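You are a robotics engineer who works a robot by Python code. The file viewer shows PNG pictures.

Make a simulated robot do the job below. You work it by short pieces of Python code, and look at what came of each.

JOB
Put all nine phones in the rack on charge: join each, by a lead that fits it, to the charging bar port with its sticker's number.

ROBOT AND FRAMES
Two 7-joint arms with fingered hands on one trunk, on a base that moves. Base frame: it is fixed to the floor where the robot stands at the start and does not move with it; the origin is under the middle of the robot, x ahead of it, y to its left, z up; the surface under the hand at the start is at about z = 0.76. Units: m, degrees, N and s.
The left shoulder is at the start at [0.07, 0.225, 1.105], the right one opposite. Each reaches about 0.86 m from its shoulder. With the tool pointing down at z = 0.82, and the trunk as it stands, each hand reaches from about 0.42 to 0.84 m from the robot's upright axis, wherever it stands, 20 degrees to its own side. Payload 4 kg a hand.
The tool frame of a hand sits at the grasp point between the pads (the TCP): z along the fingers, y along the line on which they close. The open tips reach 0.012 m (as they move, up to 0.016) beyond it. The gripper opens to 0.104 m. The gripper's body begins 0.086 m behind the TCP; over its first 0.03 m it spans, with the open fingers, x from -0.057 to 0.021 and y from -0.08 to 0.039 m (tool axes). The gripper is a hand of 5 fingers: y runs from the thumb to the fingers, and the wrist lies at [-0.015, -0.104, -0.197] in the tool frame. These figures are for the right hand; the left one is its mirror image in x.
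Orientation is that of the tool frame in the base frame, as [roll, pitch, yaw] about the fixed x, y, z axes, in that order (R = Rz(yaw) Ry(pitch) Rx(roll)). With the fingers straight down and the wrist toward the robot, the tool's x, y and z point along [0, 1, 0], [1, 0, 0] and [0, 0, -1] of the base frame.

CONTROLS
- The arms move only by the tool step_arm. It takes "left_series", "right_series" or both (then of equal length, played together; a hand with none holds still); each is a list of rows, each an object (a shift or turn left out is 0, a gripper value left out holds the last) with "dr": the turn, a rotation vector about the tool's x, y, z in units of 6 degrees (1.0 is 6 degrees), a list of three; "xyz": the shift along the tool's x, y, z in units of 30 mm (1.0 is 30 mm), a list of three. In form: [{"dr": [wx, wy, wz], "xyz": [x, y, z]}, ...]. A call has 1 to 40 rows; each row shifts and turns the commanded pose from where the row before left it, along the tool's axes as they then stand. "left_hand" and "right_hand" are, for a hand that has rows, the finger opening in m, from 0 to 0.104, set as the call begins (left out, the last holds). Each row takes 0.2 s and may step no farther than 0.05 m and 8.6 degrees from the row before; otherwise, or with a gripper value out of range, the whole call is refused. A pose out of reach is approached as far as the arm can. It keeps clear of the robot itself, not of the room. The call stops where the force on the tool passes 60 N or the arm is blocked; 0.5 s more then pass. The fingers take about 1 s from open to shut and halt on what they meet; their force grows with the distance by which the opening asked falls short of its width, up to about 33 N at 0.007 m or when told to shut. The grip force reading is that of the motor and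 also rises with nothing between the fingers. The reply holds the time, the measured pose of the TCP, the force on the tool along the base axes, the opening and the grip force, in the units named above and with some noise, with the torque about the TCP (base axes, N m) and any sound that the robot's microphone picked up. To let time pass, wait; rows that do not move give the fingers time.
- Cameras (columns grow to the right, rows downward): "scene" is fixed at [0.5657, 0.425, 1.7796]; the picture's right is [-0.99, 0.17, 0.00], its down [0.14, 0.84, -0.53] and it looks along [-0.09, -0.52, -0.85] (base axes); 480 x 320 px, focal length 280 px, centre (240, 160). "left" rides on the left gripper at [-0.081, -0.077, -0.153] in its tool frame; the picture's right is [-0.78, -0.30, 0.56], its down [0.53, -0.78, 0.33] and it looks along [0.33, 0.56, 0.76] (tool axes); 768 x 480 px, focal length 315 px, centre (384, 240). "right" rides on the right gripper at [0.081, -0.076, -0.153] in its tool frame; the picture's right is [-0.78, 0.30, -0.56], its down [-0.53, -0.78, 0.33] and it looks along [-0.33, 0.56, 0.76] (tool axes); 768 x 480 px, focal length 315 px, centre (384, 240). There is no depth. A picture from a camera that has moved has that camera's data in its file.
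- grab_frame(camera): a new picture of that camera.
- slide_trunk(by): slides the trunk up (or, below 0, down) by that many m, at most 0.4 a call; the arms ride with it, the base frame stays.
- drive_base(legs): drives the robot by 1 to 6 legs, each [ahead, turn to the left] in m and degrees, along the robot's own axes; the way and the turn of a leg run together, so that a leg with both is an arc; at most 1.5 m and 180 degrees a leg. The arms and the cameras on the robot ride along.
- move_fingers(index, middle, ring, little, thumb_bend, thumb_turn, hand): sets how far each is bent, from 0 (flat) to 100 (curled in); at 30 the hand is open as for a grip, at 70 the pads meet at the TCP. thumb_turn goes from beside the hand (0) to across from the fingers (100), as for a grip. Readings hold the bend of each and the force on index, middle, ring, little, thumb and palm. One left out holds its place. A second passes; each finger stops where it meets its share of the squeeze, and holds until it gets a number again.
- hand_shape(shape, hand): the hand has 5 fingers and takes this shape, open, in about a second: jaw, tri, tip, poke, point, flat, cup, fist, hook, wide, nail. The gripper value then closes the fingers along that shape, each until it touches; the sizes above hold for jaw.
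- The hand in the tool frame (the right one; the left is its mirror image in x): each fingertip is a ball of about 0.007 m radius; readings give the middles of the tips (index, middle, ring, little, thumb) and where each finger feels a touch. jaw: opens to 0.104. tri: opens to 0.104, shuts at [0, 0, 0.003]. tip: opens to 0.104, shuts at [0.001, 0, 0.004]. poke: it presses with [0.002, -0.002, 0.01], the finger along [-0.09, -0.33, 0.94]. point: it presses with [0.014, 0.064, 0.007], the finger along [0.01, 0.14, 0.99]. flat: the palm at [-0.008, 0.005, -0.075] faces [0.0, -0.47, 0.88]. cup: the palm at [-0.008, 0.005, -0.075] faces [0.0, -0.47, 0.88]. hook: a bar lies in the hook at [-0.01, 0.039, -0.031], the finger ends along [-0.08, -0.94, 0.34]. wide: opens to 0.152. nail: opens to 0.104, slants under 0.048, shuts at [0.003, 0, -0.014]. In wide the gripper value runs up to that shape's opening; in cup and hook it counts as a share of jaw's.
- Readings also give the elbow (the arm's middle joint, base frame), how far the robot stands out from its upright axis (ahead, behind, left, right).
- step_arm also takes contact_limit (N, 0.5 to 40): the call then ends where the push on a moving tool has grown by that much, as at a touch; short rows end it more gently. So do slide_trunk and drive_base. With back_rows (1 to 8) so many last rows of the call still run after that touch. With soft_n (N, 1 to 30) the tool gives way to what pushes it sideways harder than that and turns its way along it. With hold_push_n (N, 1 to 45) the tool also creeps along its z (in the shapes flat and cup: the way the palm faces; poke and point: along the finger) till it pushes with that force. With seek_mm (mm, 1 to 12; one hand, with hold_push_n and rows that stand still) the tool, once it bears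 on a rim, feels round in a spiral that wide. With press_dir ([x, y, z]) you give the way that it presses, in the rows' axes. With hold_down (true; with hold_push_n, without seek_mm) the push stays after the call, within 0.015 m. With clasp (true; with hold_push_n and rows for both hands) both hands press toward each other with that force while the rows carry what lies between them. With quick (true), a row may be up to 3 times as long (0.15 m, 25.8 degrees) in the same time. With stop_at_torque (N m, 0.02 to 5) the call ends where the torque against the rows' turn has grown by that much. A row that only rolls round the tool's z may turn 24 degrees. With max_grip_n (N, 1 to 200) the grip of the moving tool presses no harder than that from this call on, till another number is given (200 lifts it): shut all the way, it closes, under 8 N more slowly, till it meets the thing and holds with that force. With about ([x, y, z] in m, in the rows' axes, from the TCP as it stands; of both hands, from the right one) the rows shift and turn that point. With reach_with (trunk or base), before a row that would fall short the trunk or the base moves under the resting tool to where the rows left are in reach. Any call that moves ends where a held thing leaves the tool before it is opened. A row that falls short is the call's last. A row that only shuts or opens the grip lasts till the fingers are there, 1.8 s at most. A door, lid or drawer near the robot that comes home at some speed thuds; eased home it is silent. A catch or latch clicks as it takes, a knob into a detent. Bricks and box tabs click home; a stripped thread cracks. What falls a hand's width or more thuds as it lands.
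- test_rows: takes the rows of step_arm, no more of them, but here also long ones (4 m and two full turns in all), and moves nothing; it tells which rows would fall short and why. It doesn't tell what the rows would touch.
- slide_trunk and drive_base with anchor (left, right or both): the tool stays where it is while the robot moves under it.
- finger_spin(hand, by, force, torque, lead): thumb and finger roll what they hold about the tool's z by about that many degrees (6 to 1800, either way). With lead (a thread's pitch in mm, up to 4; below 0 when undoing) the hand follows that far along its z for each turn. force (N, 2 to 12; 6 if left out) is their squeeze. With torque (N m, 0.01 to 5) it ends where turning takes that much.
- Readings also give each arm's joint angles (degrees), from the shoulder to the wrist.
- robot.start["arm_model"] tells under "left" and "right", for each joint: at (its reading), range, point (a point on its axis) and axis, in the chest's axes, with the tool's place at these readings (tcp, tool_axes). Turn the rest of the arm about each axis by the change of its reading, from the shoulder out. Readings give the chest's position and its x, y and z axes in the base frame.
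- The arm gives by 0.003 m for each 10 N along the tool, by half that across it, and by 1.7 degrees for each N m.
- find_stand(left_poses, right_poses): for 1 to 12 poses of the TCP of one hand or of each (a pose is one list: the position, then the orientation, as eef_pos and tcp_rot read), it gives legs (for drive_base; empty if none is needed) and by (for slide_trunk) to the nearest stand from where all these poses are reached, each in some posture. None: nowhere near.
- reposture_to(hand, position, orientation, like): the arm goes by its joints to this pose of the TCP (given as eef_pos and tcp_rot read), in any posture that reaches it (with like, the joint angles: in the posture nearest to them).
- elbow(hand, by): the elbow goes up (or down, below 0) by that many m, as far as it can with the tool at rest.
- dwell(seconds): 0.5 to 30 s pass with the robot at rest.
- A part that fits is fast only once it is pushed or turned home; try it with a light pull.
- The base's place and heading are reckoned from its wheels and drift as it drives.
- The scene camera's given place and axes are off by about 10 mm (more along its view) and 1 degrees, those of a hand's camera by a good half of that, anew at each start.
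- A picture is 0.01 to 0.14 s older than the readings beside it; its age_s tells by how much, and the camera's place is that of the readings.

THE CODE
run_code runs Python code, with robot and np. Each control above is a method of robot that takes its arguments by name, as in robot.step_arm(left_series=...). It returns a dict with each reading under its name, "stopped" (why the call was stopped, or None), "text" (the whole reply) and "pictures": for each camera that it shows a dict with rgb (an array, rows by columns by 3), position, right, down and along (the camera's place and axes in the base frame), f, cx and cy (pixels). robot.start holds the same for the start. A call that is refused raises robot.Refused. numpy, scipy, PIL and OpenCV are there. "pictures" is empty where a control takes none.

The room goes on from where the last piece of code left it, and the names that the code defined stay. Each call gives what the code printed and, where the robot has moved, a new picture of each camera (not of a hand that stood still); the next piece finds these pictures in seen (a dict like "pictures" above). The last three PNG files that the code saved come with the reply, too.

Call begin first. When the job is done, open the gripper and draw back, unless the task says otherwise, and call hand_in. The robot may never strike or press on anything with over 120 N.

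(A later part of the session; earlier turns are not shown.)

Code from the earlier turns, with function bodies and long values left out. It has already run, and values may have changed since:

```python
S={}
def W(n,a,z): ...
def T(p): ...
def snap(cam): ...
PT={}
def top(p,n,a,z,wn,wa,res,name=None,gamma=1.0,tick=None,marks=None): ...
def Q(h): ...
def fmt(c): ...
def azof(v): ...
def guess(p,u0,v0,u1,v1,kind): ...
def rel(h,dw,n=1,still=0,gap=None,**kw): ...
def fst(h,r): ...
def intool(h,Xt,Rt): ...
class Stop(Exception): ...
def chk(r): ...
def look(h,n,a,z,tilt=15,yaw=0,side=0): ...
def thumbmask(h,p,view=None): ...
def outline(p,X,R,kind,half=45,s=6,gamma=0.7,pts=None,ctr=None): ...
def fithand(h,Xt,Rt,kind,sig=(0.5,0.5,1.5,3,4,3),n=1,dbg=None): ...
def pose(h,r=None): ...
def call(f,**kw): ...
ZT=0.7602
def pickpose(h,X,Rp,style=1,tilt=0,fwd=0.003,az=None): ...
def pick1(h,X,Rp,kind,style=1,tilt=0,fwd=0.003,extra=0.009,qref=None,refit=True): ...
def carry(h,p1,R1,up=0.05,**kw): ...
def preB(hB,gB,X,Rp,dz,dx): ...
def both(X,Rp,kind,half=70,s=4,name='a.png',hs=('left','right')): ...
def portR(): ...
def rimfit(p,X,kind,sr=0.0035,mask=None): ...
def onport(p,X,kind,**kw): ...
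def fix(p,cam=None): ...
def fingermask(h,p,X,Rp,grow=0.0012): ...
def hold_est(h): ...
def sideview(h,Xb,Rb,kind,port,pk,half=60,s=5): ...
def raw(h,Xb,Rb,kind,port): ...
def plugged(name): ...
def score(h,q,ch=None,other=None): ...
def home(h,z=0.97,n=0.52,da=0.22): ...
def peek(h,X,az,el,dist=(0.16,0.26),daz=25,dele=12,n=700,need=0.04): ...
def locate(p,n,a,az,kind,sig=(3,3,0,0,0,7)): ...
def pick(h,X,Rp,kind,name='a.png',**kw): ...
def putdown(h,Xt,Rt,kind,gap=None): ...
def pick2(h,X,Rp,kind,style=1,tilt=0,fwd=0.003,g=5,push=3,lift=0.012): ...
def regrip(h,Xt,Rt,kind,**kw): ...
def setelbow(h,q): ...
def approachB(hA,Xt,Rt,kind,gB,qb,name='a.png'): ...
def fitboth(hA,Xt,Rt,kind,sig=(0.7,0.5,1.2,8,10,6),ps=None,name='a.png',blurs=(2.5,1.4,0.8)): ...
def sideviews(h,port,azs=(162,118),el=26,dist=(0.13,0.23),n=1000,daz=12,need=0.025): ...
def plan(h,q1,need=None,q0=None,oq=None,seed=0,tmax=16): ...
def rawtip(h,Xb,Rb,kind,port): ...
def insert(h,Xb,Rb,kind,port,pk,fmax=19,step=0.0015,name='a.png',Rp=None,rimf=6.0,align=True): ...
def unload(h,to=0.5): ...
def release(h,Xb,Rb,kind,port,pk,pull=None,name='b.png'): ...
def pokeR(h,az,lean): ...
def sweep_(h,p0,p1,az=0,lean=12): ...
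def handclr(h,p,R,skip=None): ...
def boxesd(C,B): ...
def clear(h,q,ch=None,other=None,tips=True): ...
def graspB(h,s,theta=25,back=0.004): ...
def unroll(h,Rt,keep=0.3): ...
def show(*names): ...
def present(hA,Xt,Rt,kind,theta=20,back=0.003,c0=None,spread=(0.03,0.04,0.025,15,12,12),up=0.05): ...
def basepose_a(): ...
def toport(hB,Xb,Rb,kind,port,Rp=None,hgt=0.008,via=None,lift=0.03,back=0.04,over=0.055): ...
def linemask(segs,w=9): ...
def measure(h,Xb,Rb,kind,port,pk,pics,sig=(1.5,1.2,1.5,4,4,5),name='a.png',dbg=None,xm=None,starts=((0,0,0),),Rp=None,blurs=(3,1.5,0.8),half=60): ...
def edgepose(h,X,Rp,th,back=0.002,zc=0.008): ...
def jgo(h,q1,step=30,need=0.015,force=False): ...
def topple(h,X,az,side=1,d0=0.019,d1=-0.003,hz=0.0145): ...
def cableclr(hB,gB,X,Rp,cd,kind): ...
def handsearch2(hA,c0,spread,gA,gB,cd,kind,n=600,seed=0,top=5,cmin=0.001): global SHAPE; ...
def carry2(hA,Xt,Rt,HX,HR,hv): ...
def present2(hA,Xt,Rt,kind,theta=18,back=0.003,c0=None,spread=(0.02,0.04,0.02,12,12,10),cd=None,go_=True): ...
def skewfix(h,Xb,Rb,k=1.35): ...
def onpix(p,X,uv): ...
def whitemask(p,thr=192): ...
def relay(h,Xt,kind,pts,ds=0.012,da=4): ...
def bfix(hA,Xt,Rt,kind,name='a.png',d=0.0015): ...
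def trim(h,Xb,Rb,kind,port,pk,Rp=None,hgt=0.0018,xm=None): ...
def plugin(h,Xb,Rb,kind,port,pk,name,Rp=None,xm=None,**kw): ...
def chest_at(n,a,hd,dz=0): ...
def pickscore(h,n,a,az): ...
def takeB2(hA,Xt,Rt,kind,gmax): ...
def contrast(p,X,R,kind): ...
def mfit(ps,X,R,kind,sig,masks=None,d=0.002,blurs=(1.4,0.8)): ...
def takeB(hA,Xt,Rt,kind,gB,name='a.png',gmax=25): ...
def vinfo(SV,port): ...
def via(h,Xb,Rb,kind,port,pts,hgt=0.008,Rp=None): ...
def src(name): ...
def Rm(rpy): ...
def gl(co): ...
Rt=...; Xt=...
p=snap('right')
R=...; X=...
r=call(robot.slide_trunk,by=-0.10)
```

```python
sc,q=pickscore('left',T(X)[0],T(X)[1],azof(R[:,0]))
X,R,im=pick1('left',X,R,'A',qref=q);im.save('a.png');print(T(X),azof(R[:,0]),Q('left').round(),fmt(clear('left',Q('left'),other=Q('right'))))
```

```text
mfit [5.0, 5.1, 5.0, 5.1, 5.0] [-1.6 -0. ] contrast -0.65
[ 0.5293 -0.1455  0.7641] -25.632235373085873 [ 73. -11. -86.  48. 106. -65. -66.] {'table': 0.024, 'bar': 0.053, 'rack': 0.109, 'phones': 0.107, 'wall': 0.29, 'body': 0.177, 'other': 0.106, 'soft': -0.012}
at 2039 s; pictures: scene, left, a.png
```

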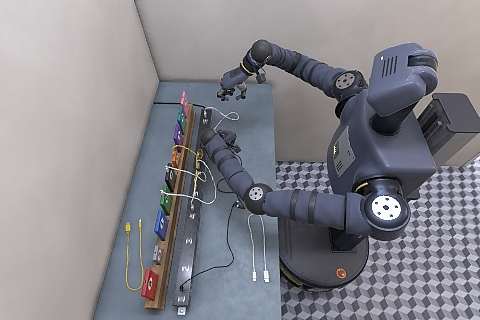

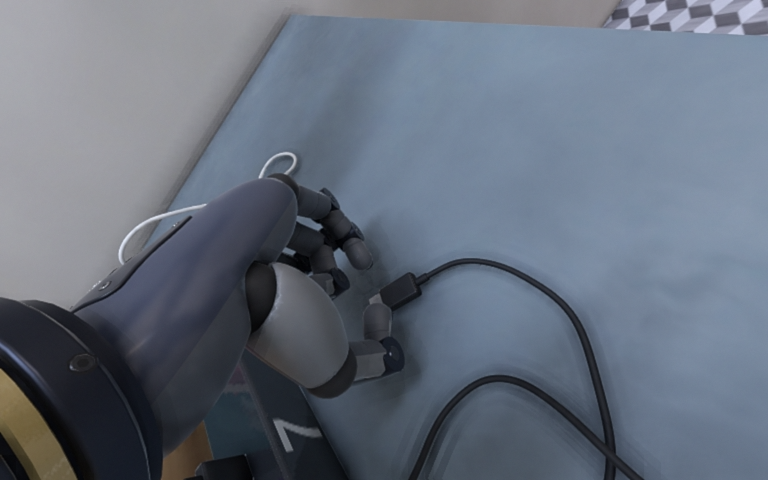

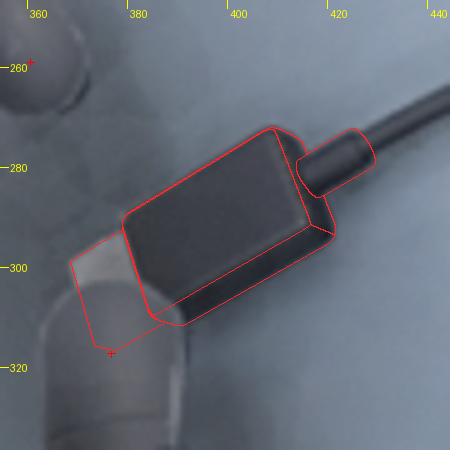

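```python
hA,hB,kind='left','right','A'
try:
    Xt,Rt,im=pick2('left',X,R,'A');im.save('a.png')
except Stop as e: print('STOP',e)
```

```text
tips [[-0.0017, 0.0185, -0.0144], [-0.0032, -0.0201, -0.0152]] touch [[-0.0057, 0.0143, -0.0066]] ff [0.5, 0.0, 0.0, 0.1, 0.0, 0.1] grip 0.0 gap 0.0243 h [6.8 7.6] F [-0.2  0.2  0.7] stopped in row 8 (left hand): the force on the tool changed by as much as was asked; the commanded pose now lies on the row's line, as far along as the tool got
  tips [[-0.0017, 0.0185, -0.0144], [-0.0032, -0.0201, -0.0152]] touch [[-0.0057, 0.0151, -0.0058]] ff [3.9, 0.0, 0.1, 0.0, 0.0, 0.2] grip 0.1 gap 0.0241 h [6.8 7.5] F [-0.3  0.5  2.5] 
  tips [[-0.003, 0.0124, -0.0148], [-0.0027, -0.0139, -0.0157]] touch [[-0.0035, 0.0122, -0.0102], [-0.0027, -0.0085, -0.0155]] ff [5.8, 0.0, 0.1, 0.0, 3.2, 0.0] grip 4.2 gap 0.0143 h [6.8 7.7] F [-0.6 -0.8  2.9] 
  tips [[-0.0031, 0.0124, -0.0134], [-0.0027, -0.0139, -0.0157]] touch [[-0.0022, 0.0078, -0.013], [-0.0029, -0.0085, -0.0144]] ff [4.4, 0.1, 0.0, 0.0, 4.3, 0.0] grip 4.9 gap 0.0121 h [17.  19.3] F [-0.1 -0.1  0.1] 
fit2 A x 0.8(0.2) y 0.5(0.2) z -1.2(0.3) R 3.5(1.2) P -2.4(0.7) Y -3.0(0.4) rms 4.2 
  in hand [-0.0064 -0.001  -0.0108]
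at 2046 s; pictures: scene, left, a.png
```

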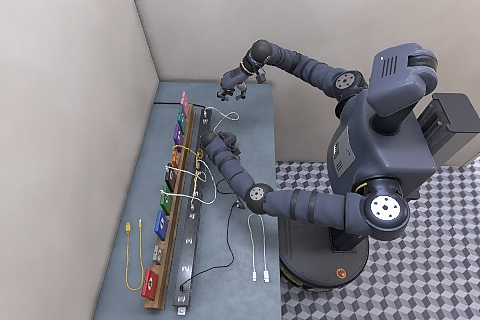

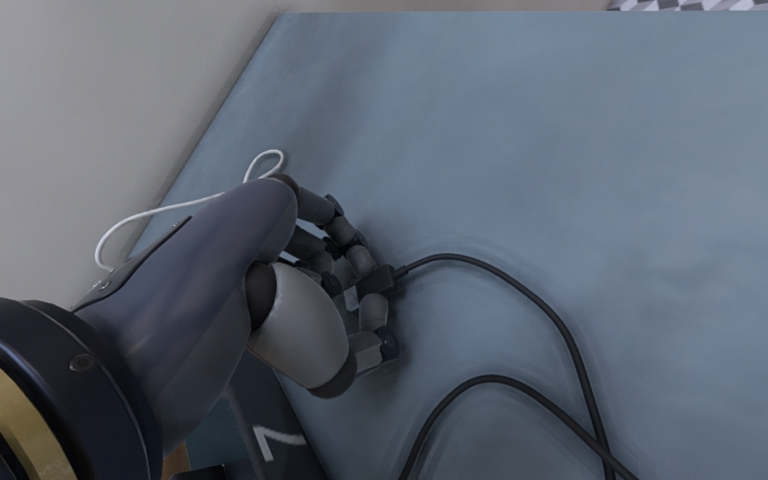

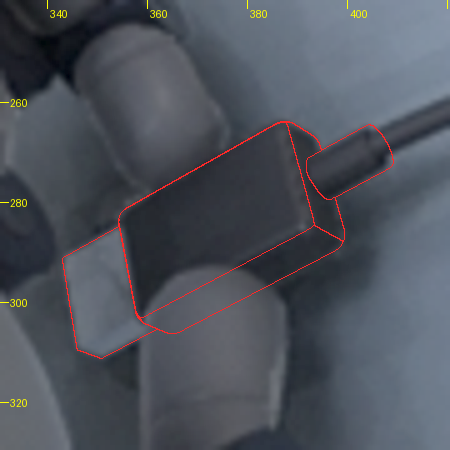

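```python
try:
    Xt,Rt,gB=present2(hA,Xt,Rt,kind,theta=16,c0=[0.52,-0.02,0.93,42,8,-62])
    Xt,Rt=fitboth(hA,Xt,Rt,kind,sig=(0.7,0.5,0.8,5,5,4),blurs=(1.4,0.8))[:2]
except Stop as e: print('STOP',e)
```

```text
200
  1.10 cc 0.0073 [  0.529  -0.028   0.946  46.561  12.791 -65.446] [ 14.  16. -42. 119. -11. -18.  44.] [  33.   49.  -34.  110.  127.  -53. -115.] [ 0.58 -0.56  0.59]
  carry {'table': 0.033, 'bar': 0.05, 'rack': 0.087, 'phones': 0.07, 'wall': 0.182, 'body': 0.145, 'other': 0.121, 'jm': 12.953}
  tips [[-0.0032, 0.0115, -0.0142], [-0.0028, -0.0141, -0.0149]] touch [[-0.003, 0.0068, -0.0134], [-0.0028, -0.0087, -0.0151]] ff [3.9, 0.0, 0.0, 0.1, 4.0, 0.1] grip 4.7 gap 0.0117 h [197.2 174.7] F [ 0.3  0.1 -0.7] 
fit2 A x -0.1(0.1) y 0.1(0.1) z -0.6(0.1) R -0.2(0.5) P -0.3(0.2) Y -0.2(0.1) rms 7.4 
  in A [-0.0064 -0.0012 -0.0101] [ 3.4 -2.4 -3.1]
fit2 A x -0.1(0.0) y 0.1(0.0) z 0.1(0.1) R -0.0(0.5) P -0.5(0.2) Y -0.3(0.1) rms 6.8
at 2070 s; pictures: scene, right, left, a.png
```

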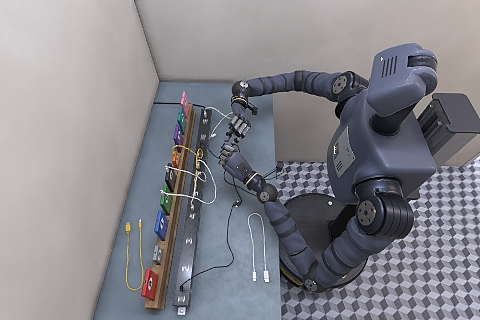

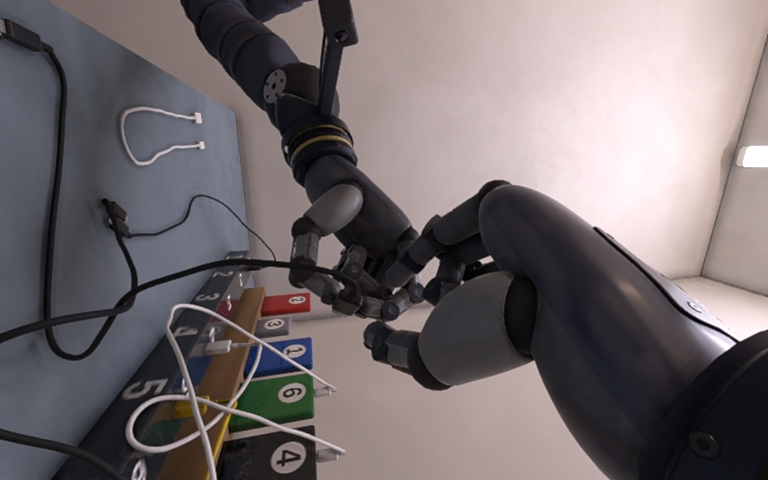

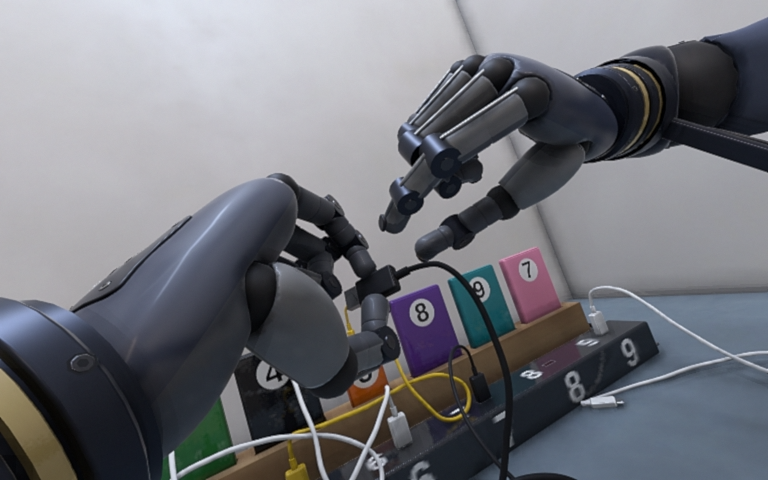

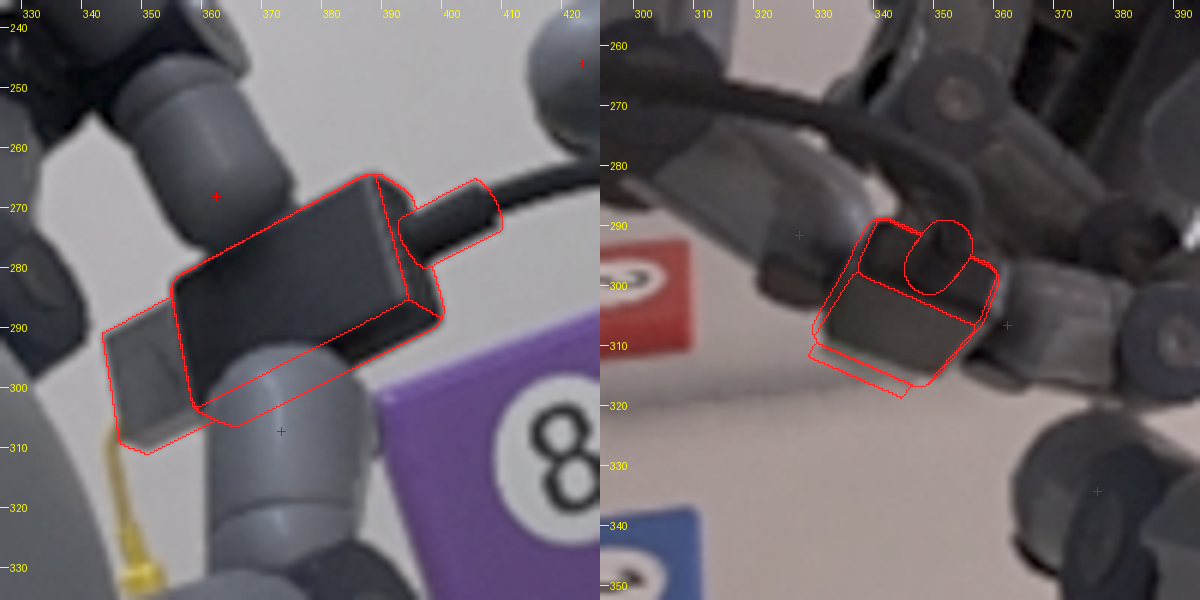

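```python
try:
    Xb,Rb=takeB(hA,Xt,Rt,kind,gB,gmax=24)
    home(hA,1.02,da=0.2)
    Xb,Rb=skewfix(hB,Xb,Rb);print(Xb);fst(hB,S)
except Stop as e: print('STOP',e)
```

```text
tips [[0.0009, 0.0081, 0.0043], [0.0004, -0.0077, 0.003]] touch [[0.0011, 0.0045, 0.0042], [0.0005, -0.003, 0.003]] ff [22.6, 0.0, 0.0, 0.0, 22.7, 0.1] grip 24.5 gap 0.0007 h [188.9 182.4] F [-0.2  0.  -0. ] 
  skew -1.8
[0.0003 0.0005 0.0066]
  tips [[0.0009, 0.0081, 0.0043], [0.0004, -0.0077, 0.003]] touch [[0.001, 0.0041, 0.0042], [0.001, -0.004, 0.0031]] ff [22.8, 0.0, 0.1, 0.0, 22.9, 0.0] grip 23.8 gap 0.0007 h [188.9 182.4] F [-0.1  0.1  0. ]
at 2092 s; pictures: scene, right, left, a.png
```

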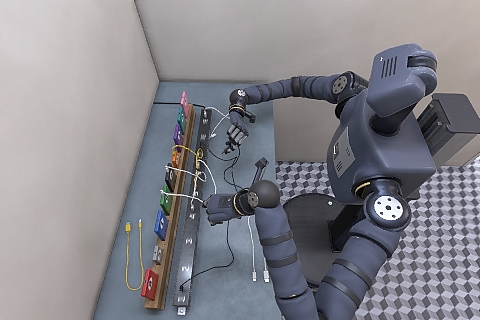

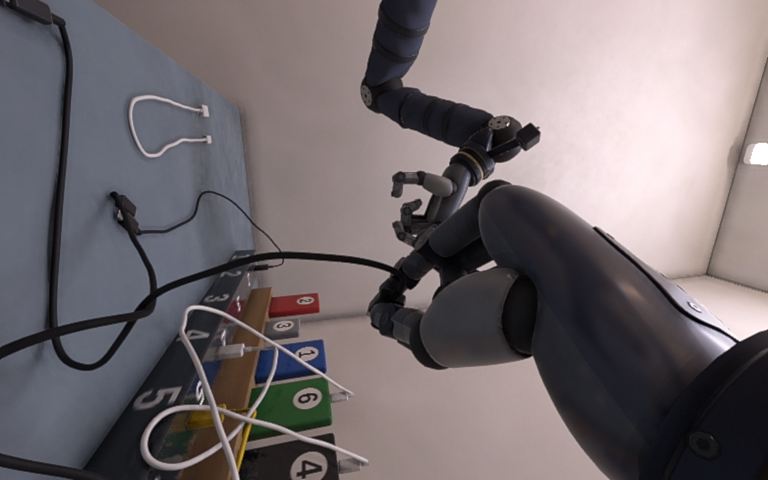

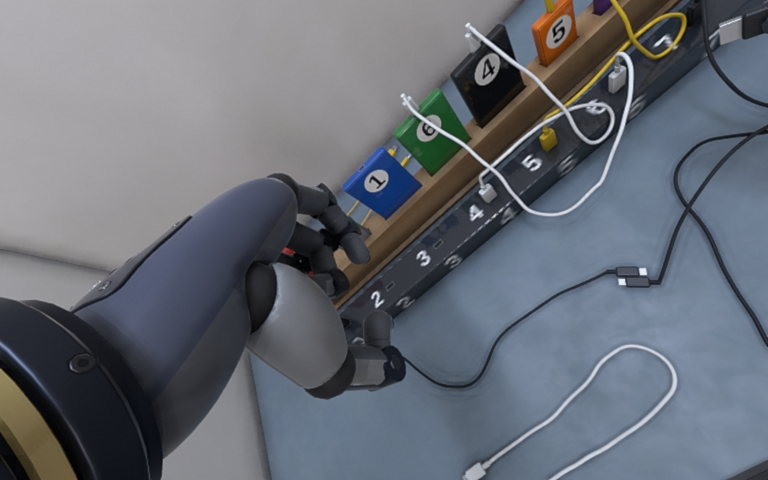

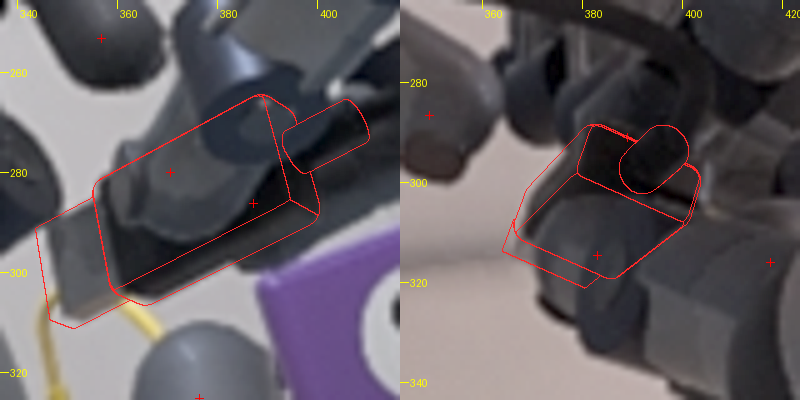

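```python
port,pk=PT['b8'][0],PT['b8'][1];print(T(port),pk)
try:
    via(hB,Xb,Rb,kind,port,[(0.53,-0.10,0.95,0.3),(0.56,-0.20,0.93,0.85)])
    SV=sideviews(hB,port,azs=(112,160),el=24,daz=10,n=1500);vinfo(SV,port)
    Xb2,Rb2=measure(hB,Xb,Rb,kind,port,pk,SV,sig=(1.2,1.2,1.2,6,4,4),blurs=(2,0.8))
except Stop as e: print('STOP',e)
```

```text
[ 0.6539 -0.2285  0.8003] A
  via {'table': 0.1, 'bar': 0.059, 'rack': 0.041, 'phones': 0.032, 'wall': 0.031, 'body': 0.184, 'other': 0.261, 'jm': 15.874} [ 58.  58. -61.  96.  61. -55.  46.]
  tips [[0.0009, 0.0081, 0.0043], [0.0004, -0.0077, 0.003]] touch [[0.0009, 0.0043, 0.0037], [0.0009, -0.0041, 0.0026]] ff [22.6, 0.1, 0.1, 0.0, 22.6, 0.1] grip 24.2 gap 0.0007 h [72.4 73.5] F [-0.3 -0.3 -0. ] 
   [ 57.  58. -60.  96.  60. -54.  45.] 0.082
  view 105 0.234 36.0 [ 48.  -4. -54.  82.  63. -84. 163.]
  view 155 0.271 29.0 [  92.   -1. -121.   95.  -13.  -76.  117.]
  rim score 0.92 [-1.1 -0.1 -0.2]
  rim score 0.47 [-0.3 -0.7 -0.1]
fit2 A x 0.4(0.1) y -0.8(0.1) z -0.5(0.0) R -0.5(0.6) P 1.8(0.1) Y -2.0(0.3) rms 5.8 
  tip-port mm [-1.25 -1.49  8.12] turn n,a,z deg [-2.   1.5  0.7] Xb [-0.0005  0.      0.0068]
at 2123 s; pictures: scene, right, left, a.png
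```

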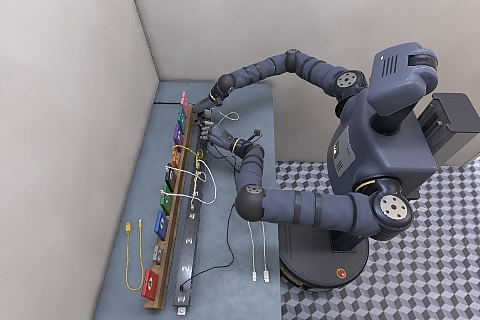

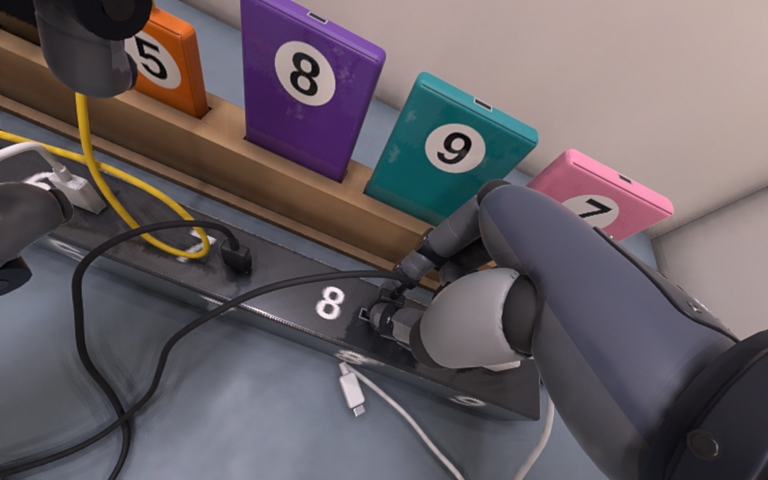

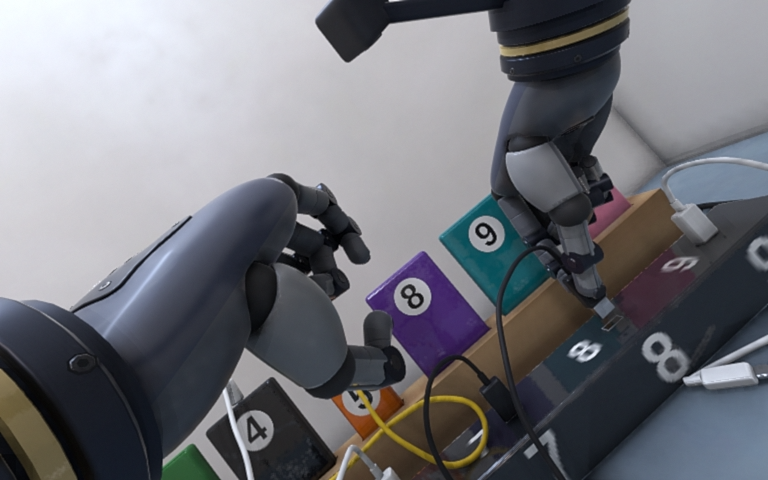

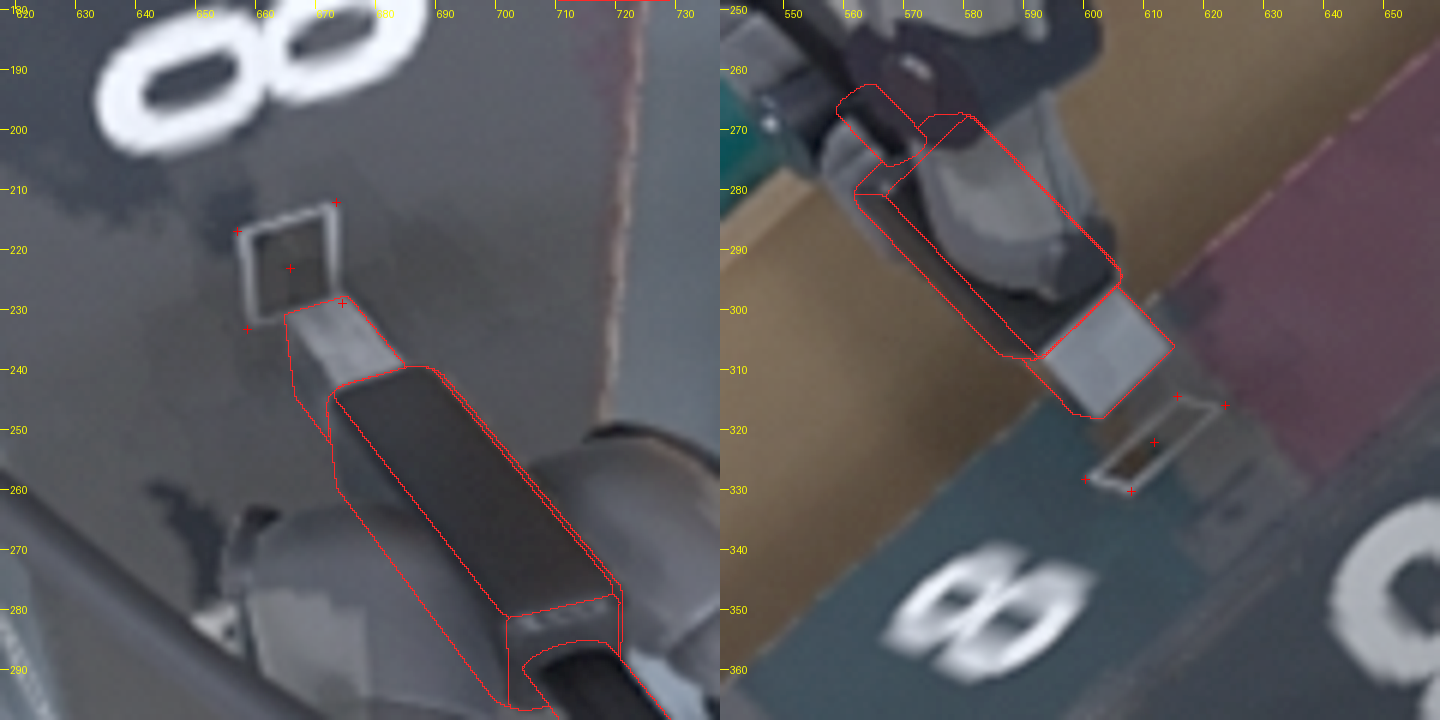

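```python
Xb,Rb=Xb2,Rb2
try: ok=plugin(hB,Xb,Rb,kind,port,pk,'b8')
except Stop as e: print('STOP',e)
```

```text
trim -0.12 mm along [0.42 0.91 0.  ] rms 5.7
    [ 0.7  1.  -0.1] [ 0.2  0.2 -0.2] depth 0.2
    [-0.7 -1.7 -0.9] [0.9 0.2 0.7] depth -0.8
    [ 1.1 -0.1 -0.3] [0.7 0.1 1.2] depth -1.9
    [-1.4  0.8 -1.4] [-0.  -0.6  3.1] depth -2.1
    [ 1.7 -0.7 -3. ] [-0.  -0.3  3.8] depth -3.1
    [ 1.9 -0.8 -3.4] [-0.9 -0.1  4.8] depth -3.9
    [ 1.5 -0.3 -5.4] [-0.  -0.8  6.1] depth -4.5
    [ 1.8 -0.3 -5.8] [-0.9 -0.6  7.4] depth -5.1
    [ 1.1 -0.3 -5.7] [-1.1 -0.2  8.3] depth -6.0
    [ 0.8 -0.2 -6.1] [-0.5 -0.6  9.9] depth -6.4
    [ 0.4  1.2 -6.6] [-1.1 -0.6 11.7] depth -6.7
  > heard: snap
    [  0.4  -0.2 -11.1] [-1.3 -0.5  9.1] depth -9.9
    [  0.4  -0.1 -11.2] [-1.  -0.5  9.9]
  tips [[0.0011, 0.0073, 0.0043], [0.0005, -0.0089, 0.003]] touch [[0.0009, 0.0036, 0.0037], [0.001, -0.0037, 0.0033]] ff [24.4, 0.0, 0.1, 0.0, 25.9, 0.1] grip 24.1 gap 0.0007 h [54.4 54.9] F [-1.  -0.5  9.9] 
  force before opening -0.77
SEATED
at 2146 s; pictures: scene, right, a.png
```

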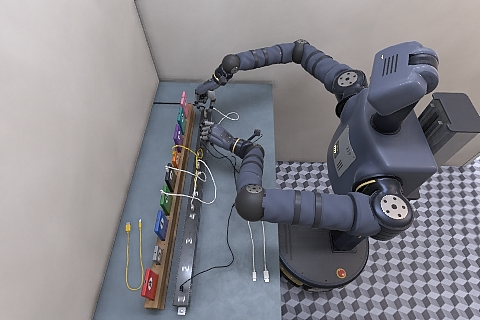

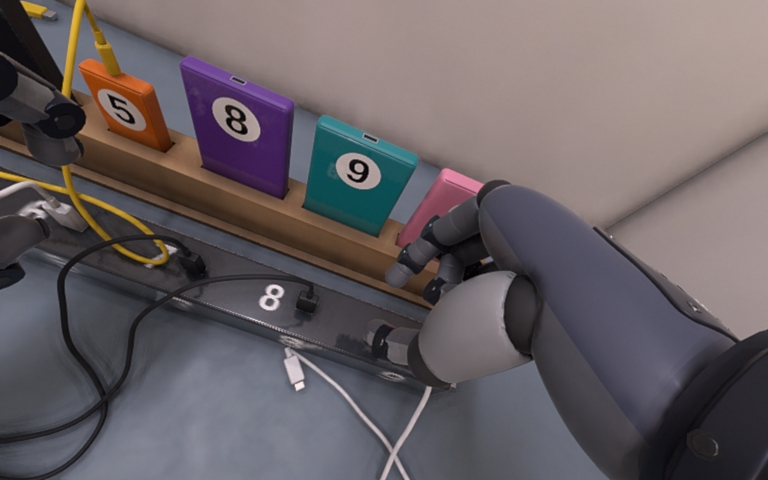

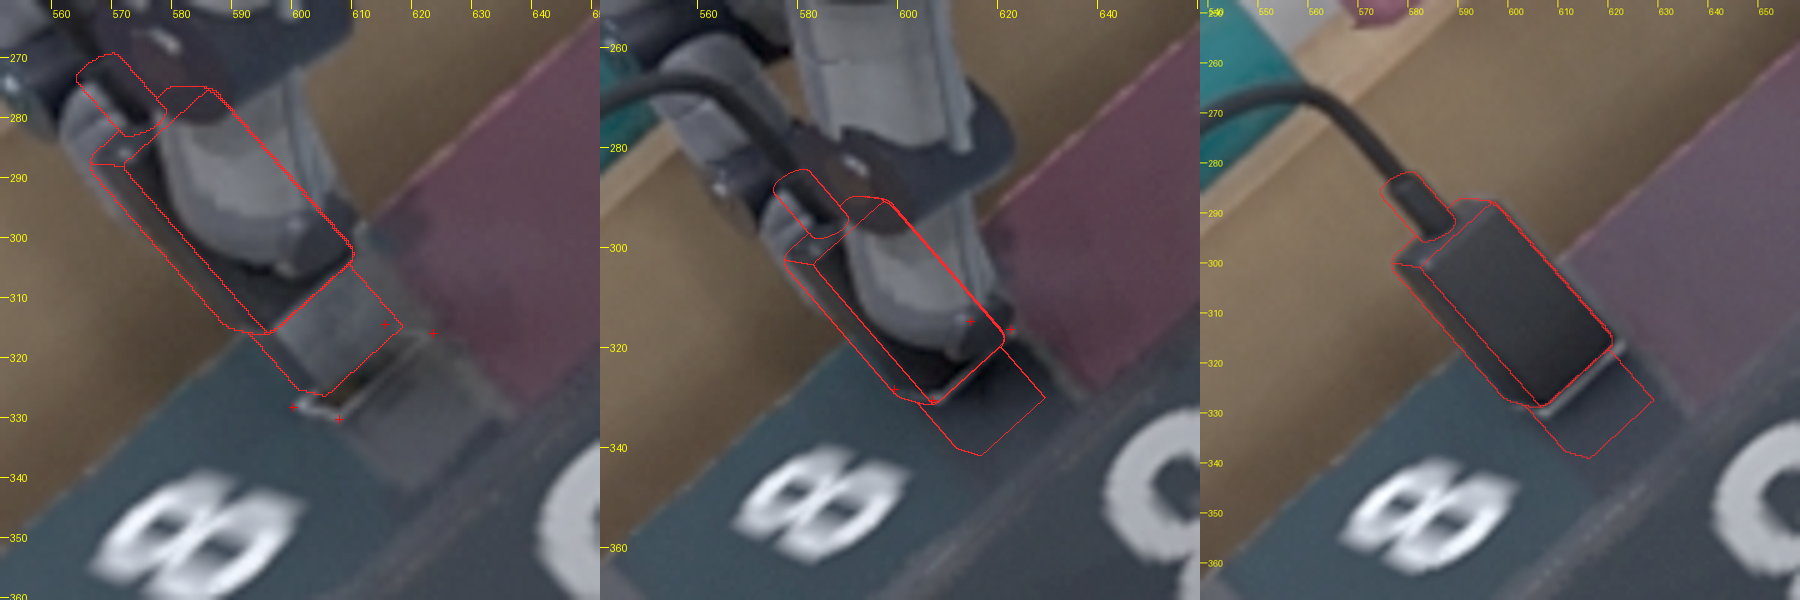

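```python
home('left',1.02,da=0.24)
chk(rel('right',W(-0.05,0,0.06),3,1))
p=look('right',0.47,-0.12,1.03,tilt=5)
top(p,0.52,-0.08,ZT+0.003,0.36,0.64,0.0005,'a.png',0.8)
```

```text
at 2162 s; pictures: scene, right, left, a.png
```

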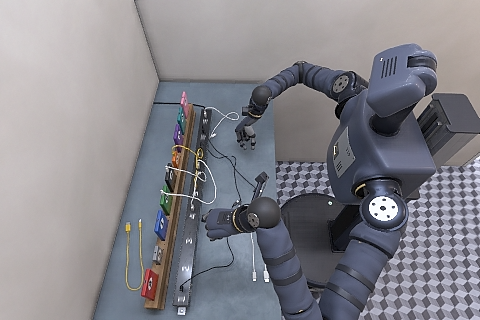

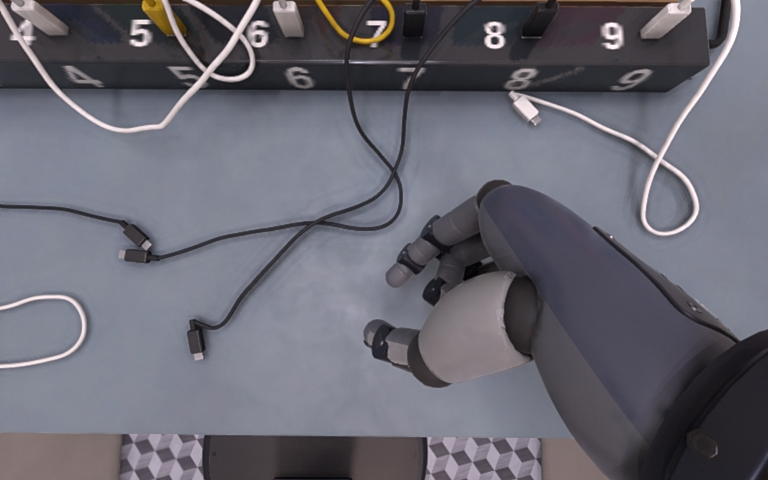

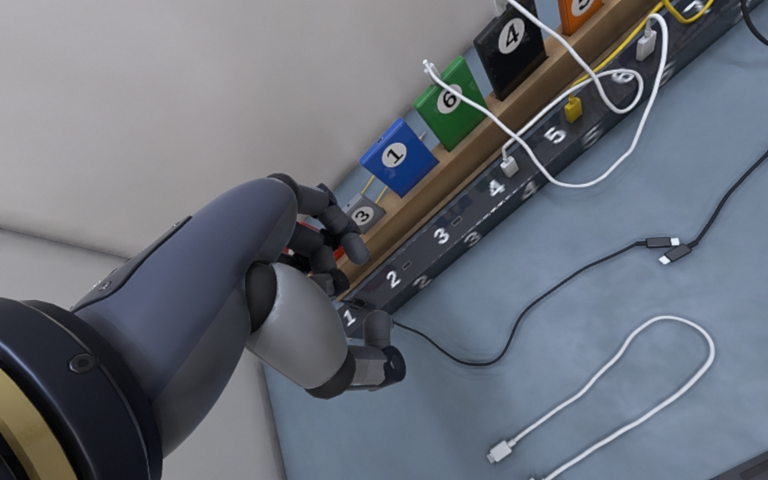

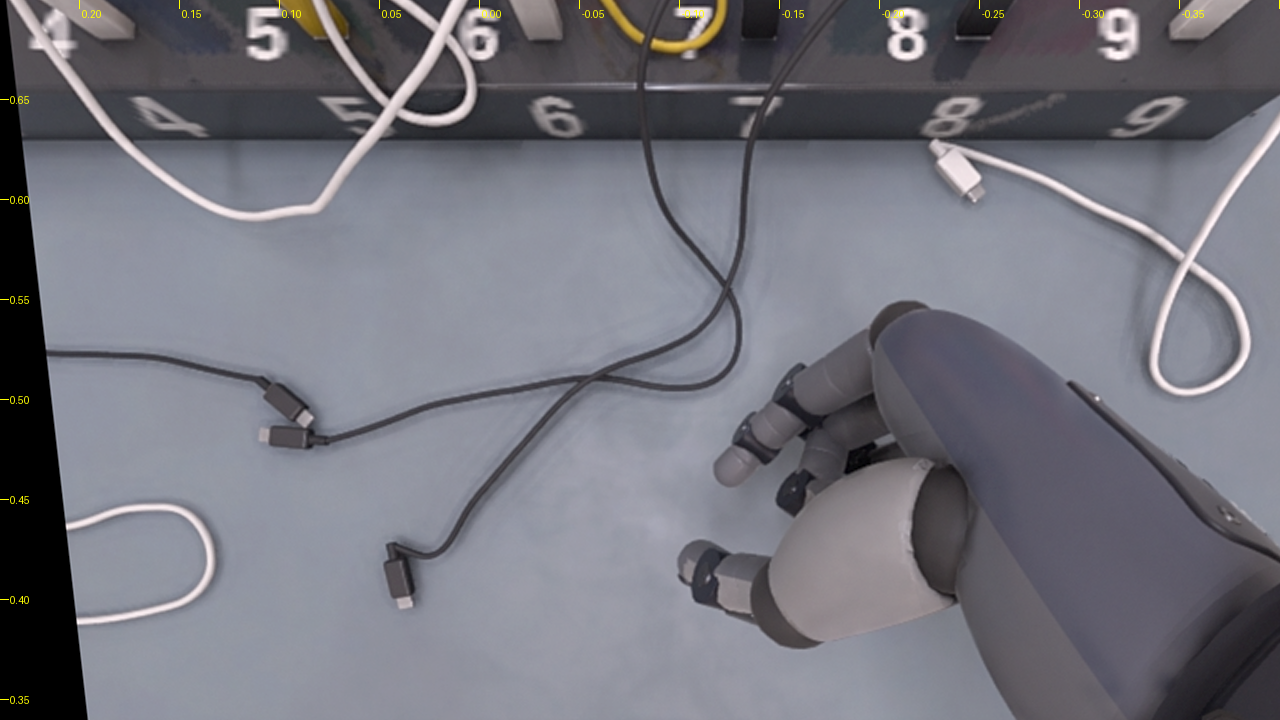

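```python
print(src('graspA')[1]);print(src('graspB')[1]);print(src('handsearch2')[1]);print(src('cableclr')[1]);print(src('carry2')[1])
X,R=guess(p,196,340,198,355,'M');X,R=mfit([fix(p)],X,R,'M',(3,3,0,0,0,8));print(T(X),azof(R[:,0]))
outline(fix(p),X,R,'M',40,6).save('a.png')
n_,a_=T(X)[:2]
for h in('left','right'):
    print(h,[(az,round(pickscore(h,n_,a_,az)[0],2)) for az in (-170,-100,-60,10,60,90)])
```

```text
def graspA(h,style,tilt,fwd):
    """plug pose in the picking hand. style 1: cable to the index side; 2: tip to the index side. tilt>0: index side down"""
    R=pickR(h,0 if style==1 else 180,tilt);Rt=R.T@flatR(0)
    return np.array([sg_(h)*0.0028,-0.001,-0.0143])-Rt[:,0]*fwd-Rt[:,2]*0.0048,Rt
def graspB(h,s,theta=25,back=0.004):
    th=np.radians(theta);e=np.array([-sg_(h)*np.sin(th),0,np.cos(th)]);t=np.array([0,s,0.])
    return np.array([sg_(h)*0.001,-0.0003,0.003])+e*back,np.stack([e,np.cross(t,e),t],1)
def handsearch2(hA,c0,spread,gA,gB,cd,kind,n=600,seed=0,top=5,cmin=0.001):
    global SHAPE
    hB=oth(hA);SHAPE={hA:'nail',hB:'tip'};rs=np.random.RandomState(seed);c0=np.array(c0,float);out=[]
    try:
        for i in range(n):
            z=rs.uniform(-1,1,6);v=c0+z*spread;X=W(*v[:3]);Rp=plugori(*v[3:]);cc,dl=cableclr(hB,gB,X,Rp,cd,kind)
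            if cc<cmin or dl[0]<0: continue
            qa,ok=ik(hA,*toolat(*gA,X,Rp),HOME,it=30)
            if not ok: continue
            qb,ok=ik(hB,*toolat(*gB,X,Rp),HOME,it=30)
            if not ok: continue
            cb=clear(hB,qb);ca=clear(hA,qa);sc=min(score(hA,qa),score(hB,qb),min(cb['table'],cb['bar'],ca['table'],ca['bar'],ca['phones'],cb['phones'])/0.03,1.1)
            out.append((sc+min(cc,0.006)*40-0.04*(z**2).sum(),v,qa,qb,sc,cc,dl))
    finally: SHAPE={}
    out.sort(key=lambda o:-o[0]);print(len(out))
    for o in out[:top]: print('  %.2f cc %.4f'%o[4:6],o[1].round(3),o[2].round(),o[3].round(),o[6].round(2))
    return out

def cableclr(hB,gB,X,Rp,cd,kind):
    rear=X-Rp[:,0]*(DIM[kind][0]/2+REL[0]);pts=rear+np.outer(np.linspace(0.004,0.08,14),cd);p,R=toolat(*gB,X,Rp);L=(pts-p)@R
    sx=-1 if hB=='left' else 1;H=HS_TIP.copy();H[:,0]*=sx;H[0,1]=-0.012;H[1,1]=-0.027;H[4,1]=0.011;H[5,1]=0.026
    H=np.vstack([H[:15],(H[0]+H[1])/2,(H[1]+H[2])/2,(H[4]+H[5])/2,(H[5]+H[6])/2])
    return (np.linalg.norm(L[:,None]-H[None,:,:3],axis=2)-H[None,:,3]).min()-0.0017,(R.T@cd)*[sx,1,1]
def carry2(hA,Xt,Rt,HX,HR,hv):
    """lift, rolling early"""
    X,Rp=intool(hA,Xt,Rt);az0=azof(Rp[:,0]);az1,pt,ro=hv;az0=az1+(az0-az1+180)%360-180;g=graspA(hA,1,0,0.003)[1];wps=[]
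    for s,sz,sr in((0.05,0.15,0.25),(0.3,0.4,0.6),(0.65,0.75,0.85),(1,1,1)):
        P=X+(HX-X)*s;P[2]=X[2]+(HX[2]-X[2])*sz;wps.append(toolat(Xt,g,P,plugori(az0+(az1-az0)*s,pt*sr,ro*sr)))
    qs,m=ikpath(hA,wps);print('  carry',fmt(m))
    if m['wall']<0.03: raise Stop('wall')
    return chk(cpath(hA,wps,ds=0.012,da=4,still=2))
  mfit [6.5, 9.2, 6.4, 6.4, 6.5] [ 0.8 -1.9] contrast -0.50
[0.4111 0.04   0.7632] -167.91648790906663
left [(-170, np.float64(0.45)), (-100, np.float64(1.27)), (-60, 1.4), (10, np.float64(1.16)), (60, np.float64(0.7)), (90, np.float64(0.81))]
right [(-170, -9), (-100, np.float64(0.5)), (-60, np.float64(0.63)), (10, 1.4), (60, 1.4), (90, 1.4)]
at 2162 s; pictures: a.png
```

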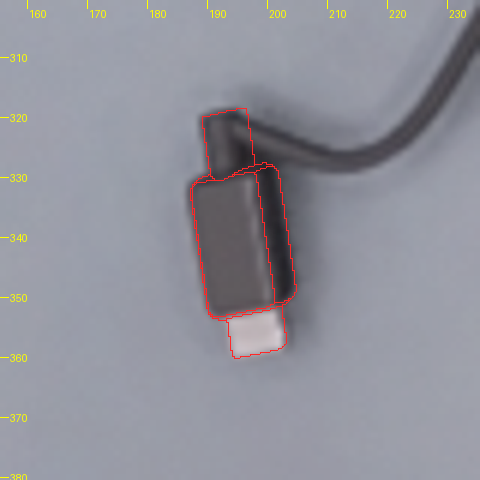

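```python
sc,q=pickscore('left',n_,a_,-168);print(sc,q.round(),fmt(clear('left',q,other=Q('right'))))
for az in (120,100,80,60):
    sc,q=pickscore('left',0.42,0.04,az);print(az,sc,None if q is None else q.round())
for az in (12,-40,-100,-120):
    sc,q=pickscore('left',0.42,0.04,az);print(az,sc,None if q is None else q.round())
```

```text
0.5001128239865757 [  88.   -7. -115.   91.  100. -100. -161.] {'table': 0.002, 'bar': 0.145, 'rack': 0.189, 'phones': 0.205, 'wall': 0.374, 'body': 0.164, 'other': 0.015, 'soft': 0.038}
120 0.14191647746672426 [  73.    7. -106.  117.   43. -112.  140.]
100 0.5483963062528603 [  72.   14. -107.  123.   33. -103.  121.]
80 0.7951338014607164 [  77.   20. -111.  127.   28.  -87.  106.]
60 0.7569892358627037 [ 65.  29. -99. 127.  25. -76.  76.]
12 1.204564865349784 [ 49.  34. -73. 117.  58. -61.  -2.]
-40 1.4 [  87.   22. -113.   98.  123.  -49.  -75.]
-100 1.2474049671759706 [  85.    4. -110.   81.  122.  -85. -120.]
-120 1.0152179980270126 [  85.   -0. -112.   80.  117.  -93. -133.]
at 2162 s; pictures: none, as the robot has not moved
```

```python
home('right',1.03,da=0.30)
sc,q=pickscore('left',n_,a_,-168);print(sc,q.round())
try:
    X,R,im=pick1('left',X,R,'M',qref=q,fwd=0.002);im.save('a.png');print(T(X),azof(R[:,0]),Q('left').round(),fmt(clear('left',Q('left'),other=Q('right'))))
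except Stop as e: print('STOP',e)
```

```text
0.5051201192131561 [  88.   -7. -115.   91.  100. -100. -161.]
  mfit [3.4, 3.4, 3.5, 3.3, 3.5] [1.  1.1] contrast -0.49
[0.4104 0.0388 0.7632] -168.00594535768224 [  84.   -4. -107.   93.   96. -108. -160.] {'table': 0.024, 'bar': 0.159, 'rack': 0.197, 'phones': 0.205, 'wall': 0.368, 'body': 0.165, 'other': 0.16, 'soft': 0.048}
at 2182 s; pictures: scene, right, left, a.png
```

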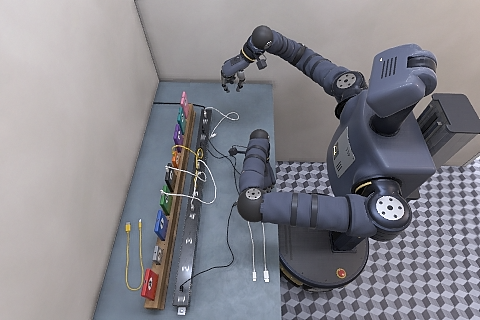

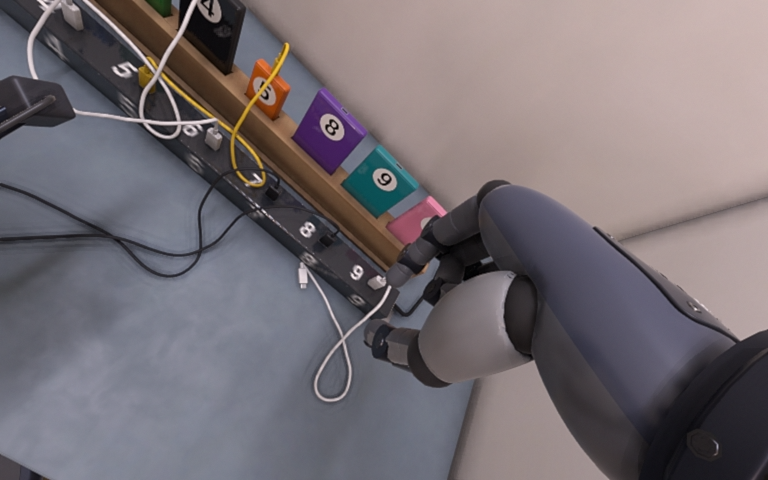

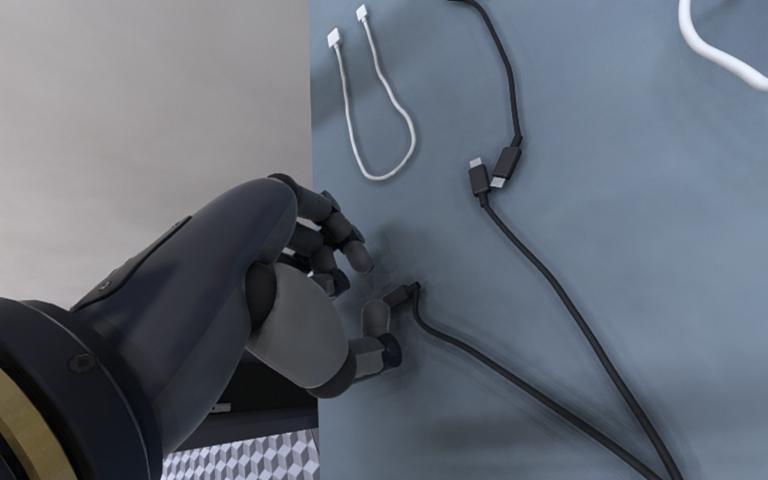

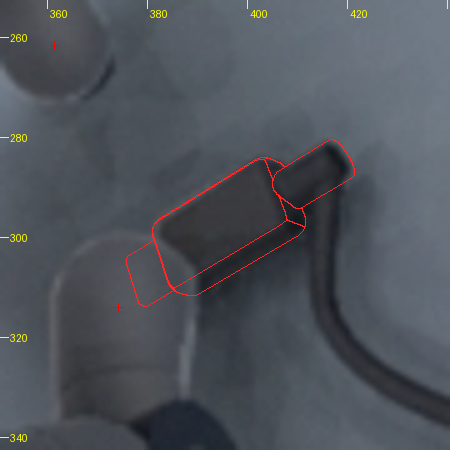

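```python
hA,hB,kind='left','right','M'
try:
    Xt,Rt,im=pick2('left',X,R,'M',fwd=0.002);im.save('a.png')
except Stop as e: print('STOP',e)
```

```text
tips [[-0.0027, 0.0169, -0.0141], [-0.0021, -0.0176, -0.0148]] touch [[-0.0059, 0.0131, -0.0068]] ff [1.5, 0.0, 0.0, 0.0, 0.0, 0.0] grip 0.1 gap 0.0193 h [8.  8.7] F [-0.1 -0.1  1. ] stopped in row 9 (left hand): the force on the tool changed by as much as was asked; the commanded pose now lies on the row's line, as far along as the tool got
  tips [[-0.0027, 0.0169, -0.0141], [-0.0021, -0.0176, -0.0148]] touch [[-0.0056, 0.014, -0.0068]] ff [3.2, 0.0, 0.0, 0.0, 0.0, 0.0] grip 0.0 gap 0.0194 h [7.8 8.5] F [-0.3  0.4  2.2] 
  tips [[-0.0031, 0.0089, -0.0142], [-0.0027, -0.0135, -0.0163]] touch [[-0.0045, 0.0088, -0.0089], [-0.0023, -0.0077, -0.0144]] ff [7.3, 0.0, 0.1, 0.0, 3.6, 0.1] grip 4.9 gap 0.0076 h [7.8 9.9] F [-0.2  0.4  2.5] 
  tips [[-0.0039, 0.0099, -0.015], [-0.0023, -0.0126, -0.015]] touch [[-0.0016, 0.0037, -0.0113], [-0.0032, -0.0074, -0.0137]] ff [4.2, 0.0, 0.0, 0.0, 4.4, 0.0] grip 5.1 gap 0.0071 h [19.6 19.6] F [ 0.4  0.2 -0.1] 
fit2 M x -1.1(0.2) y -0.3(0.2) z 0.3(0.4) R 0.6(2.1) P -1.1(1.3) Y -1.7(0.8) rms 3.9 
  in hand [-0.0064 -0.0017 -0.0097]
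at 2190 s; pictures: scene, left, a.png
```

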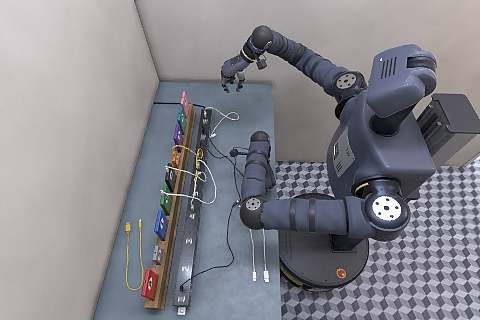

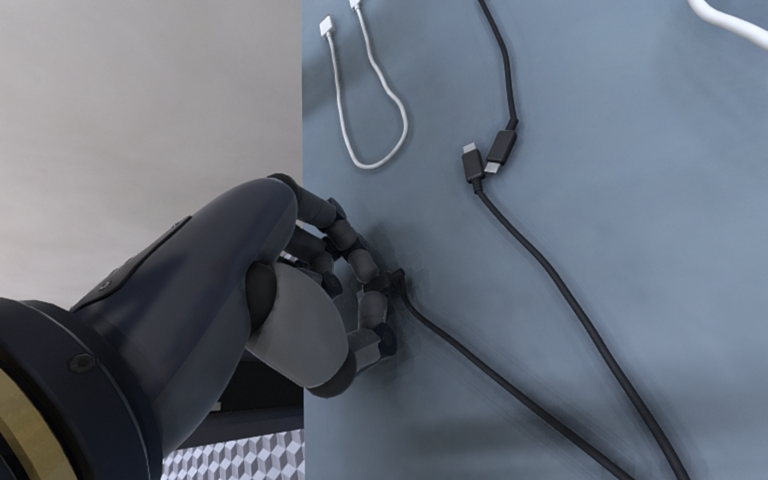

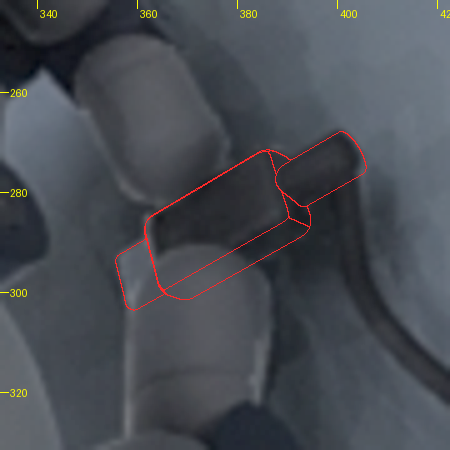

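```python
try:
    relay('left',Xt,'M',[(0.415,0.03,0.05,-166),(0.45,-0.01,0.12,-150),(0.47,-0.03,0.13,-100),(0.47,-0.04,0.13,-50),(0.47,-0.04,0.13,0)],ds=0.012,da=5)
    Xt,Rt,p=fithand('left',Xt,Rt,'M',sig=(0.7,0.3,0.7,3,3,3));print(Xt);outline(p,*intool('left',Xt,Rt),'M',45,5).save('a.png')
except Stop as e: print('STOP',e)
```

```text
relay {'table': 0.048, 'bar': 0.154, 'rack': 0.193, 'phones': 0.178, 'wall': 0.273, 'body': 0.165, 'other': 0.078, 'jm': 1.0} [ 104.   17. -111.  102.  111.  -35.  -16.]
  tips [[-0.004, 0.0084, -0.0143], [-0.0035, -0.0135, -0.015]] touch [[-0.0021, 0.0035, -0.0118], [-0.0025, -0.0072, -0.0134]] ff [3.8, 0.1, 0.1, 0.0, 3.9, 0.0] grip 5.0 gap 0.0068 h [133.1 133.7] F [-0.   0.2  0.2] 
fit2 M x -0.3(0.2) y -0.0(0.2) z -0.3(0.4) R -2.2(1.9) P 1.5(0.7) Y 2.6(0.6) rms 7.1 
[-0.0068 -0.0016 -0.0093]
at 2200 s; pictures: scene, left, a.png
```

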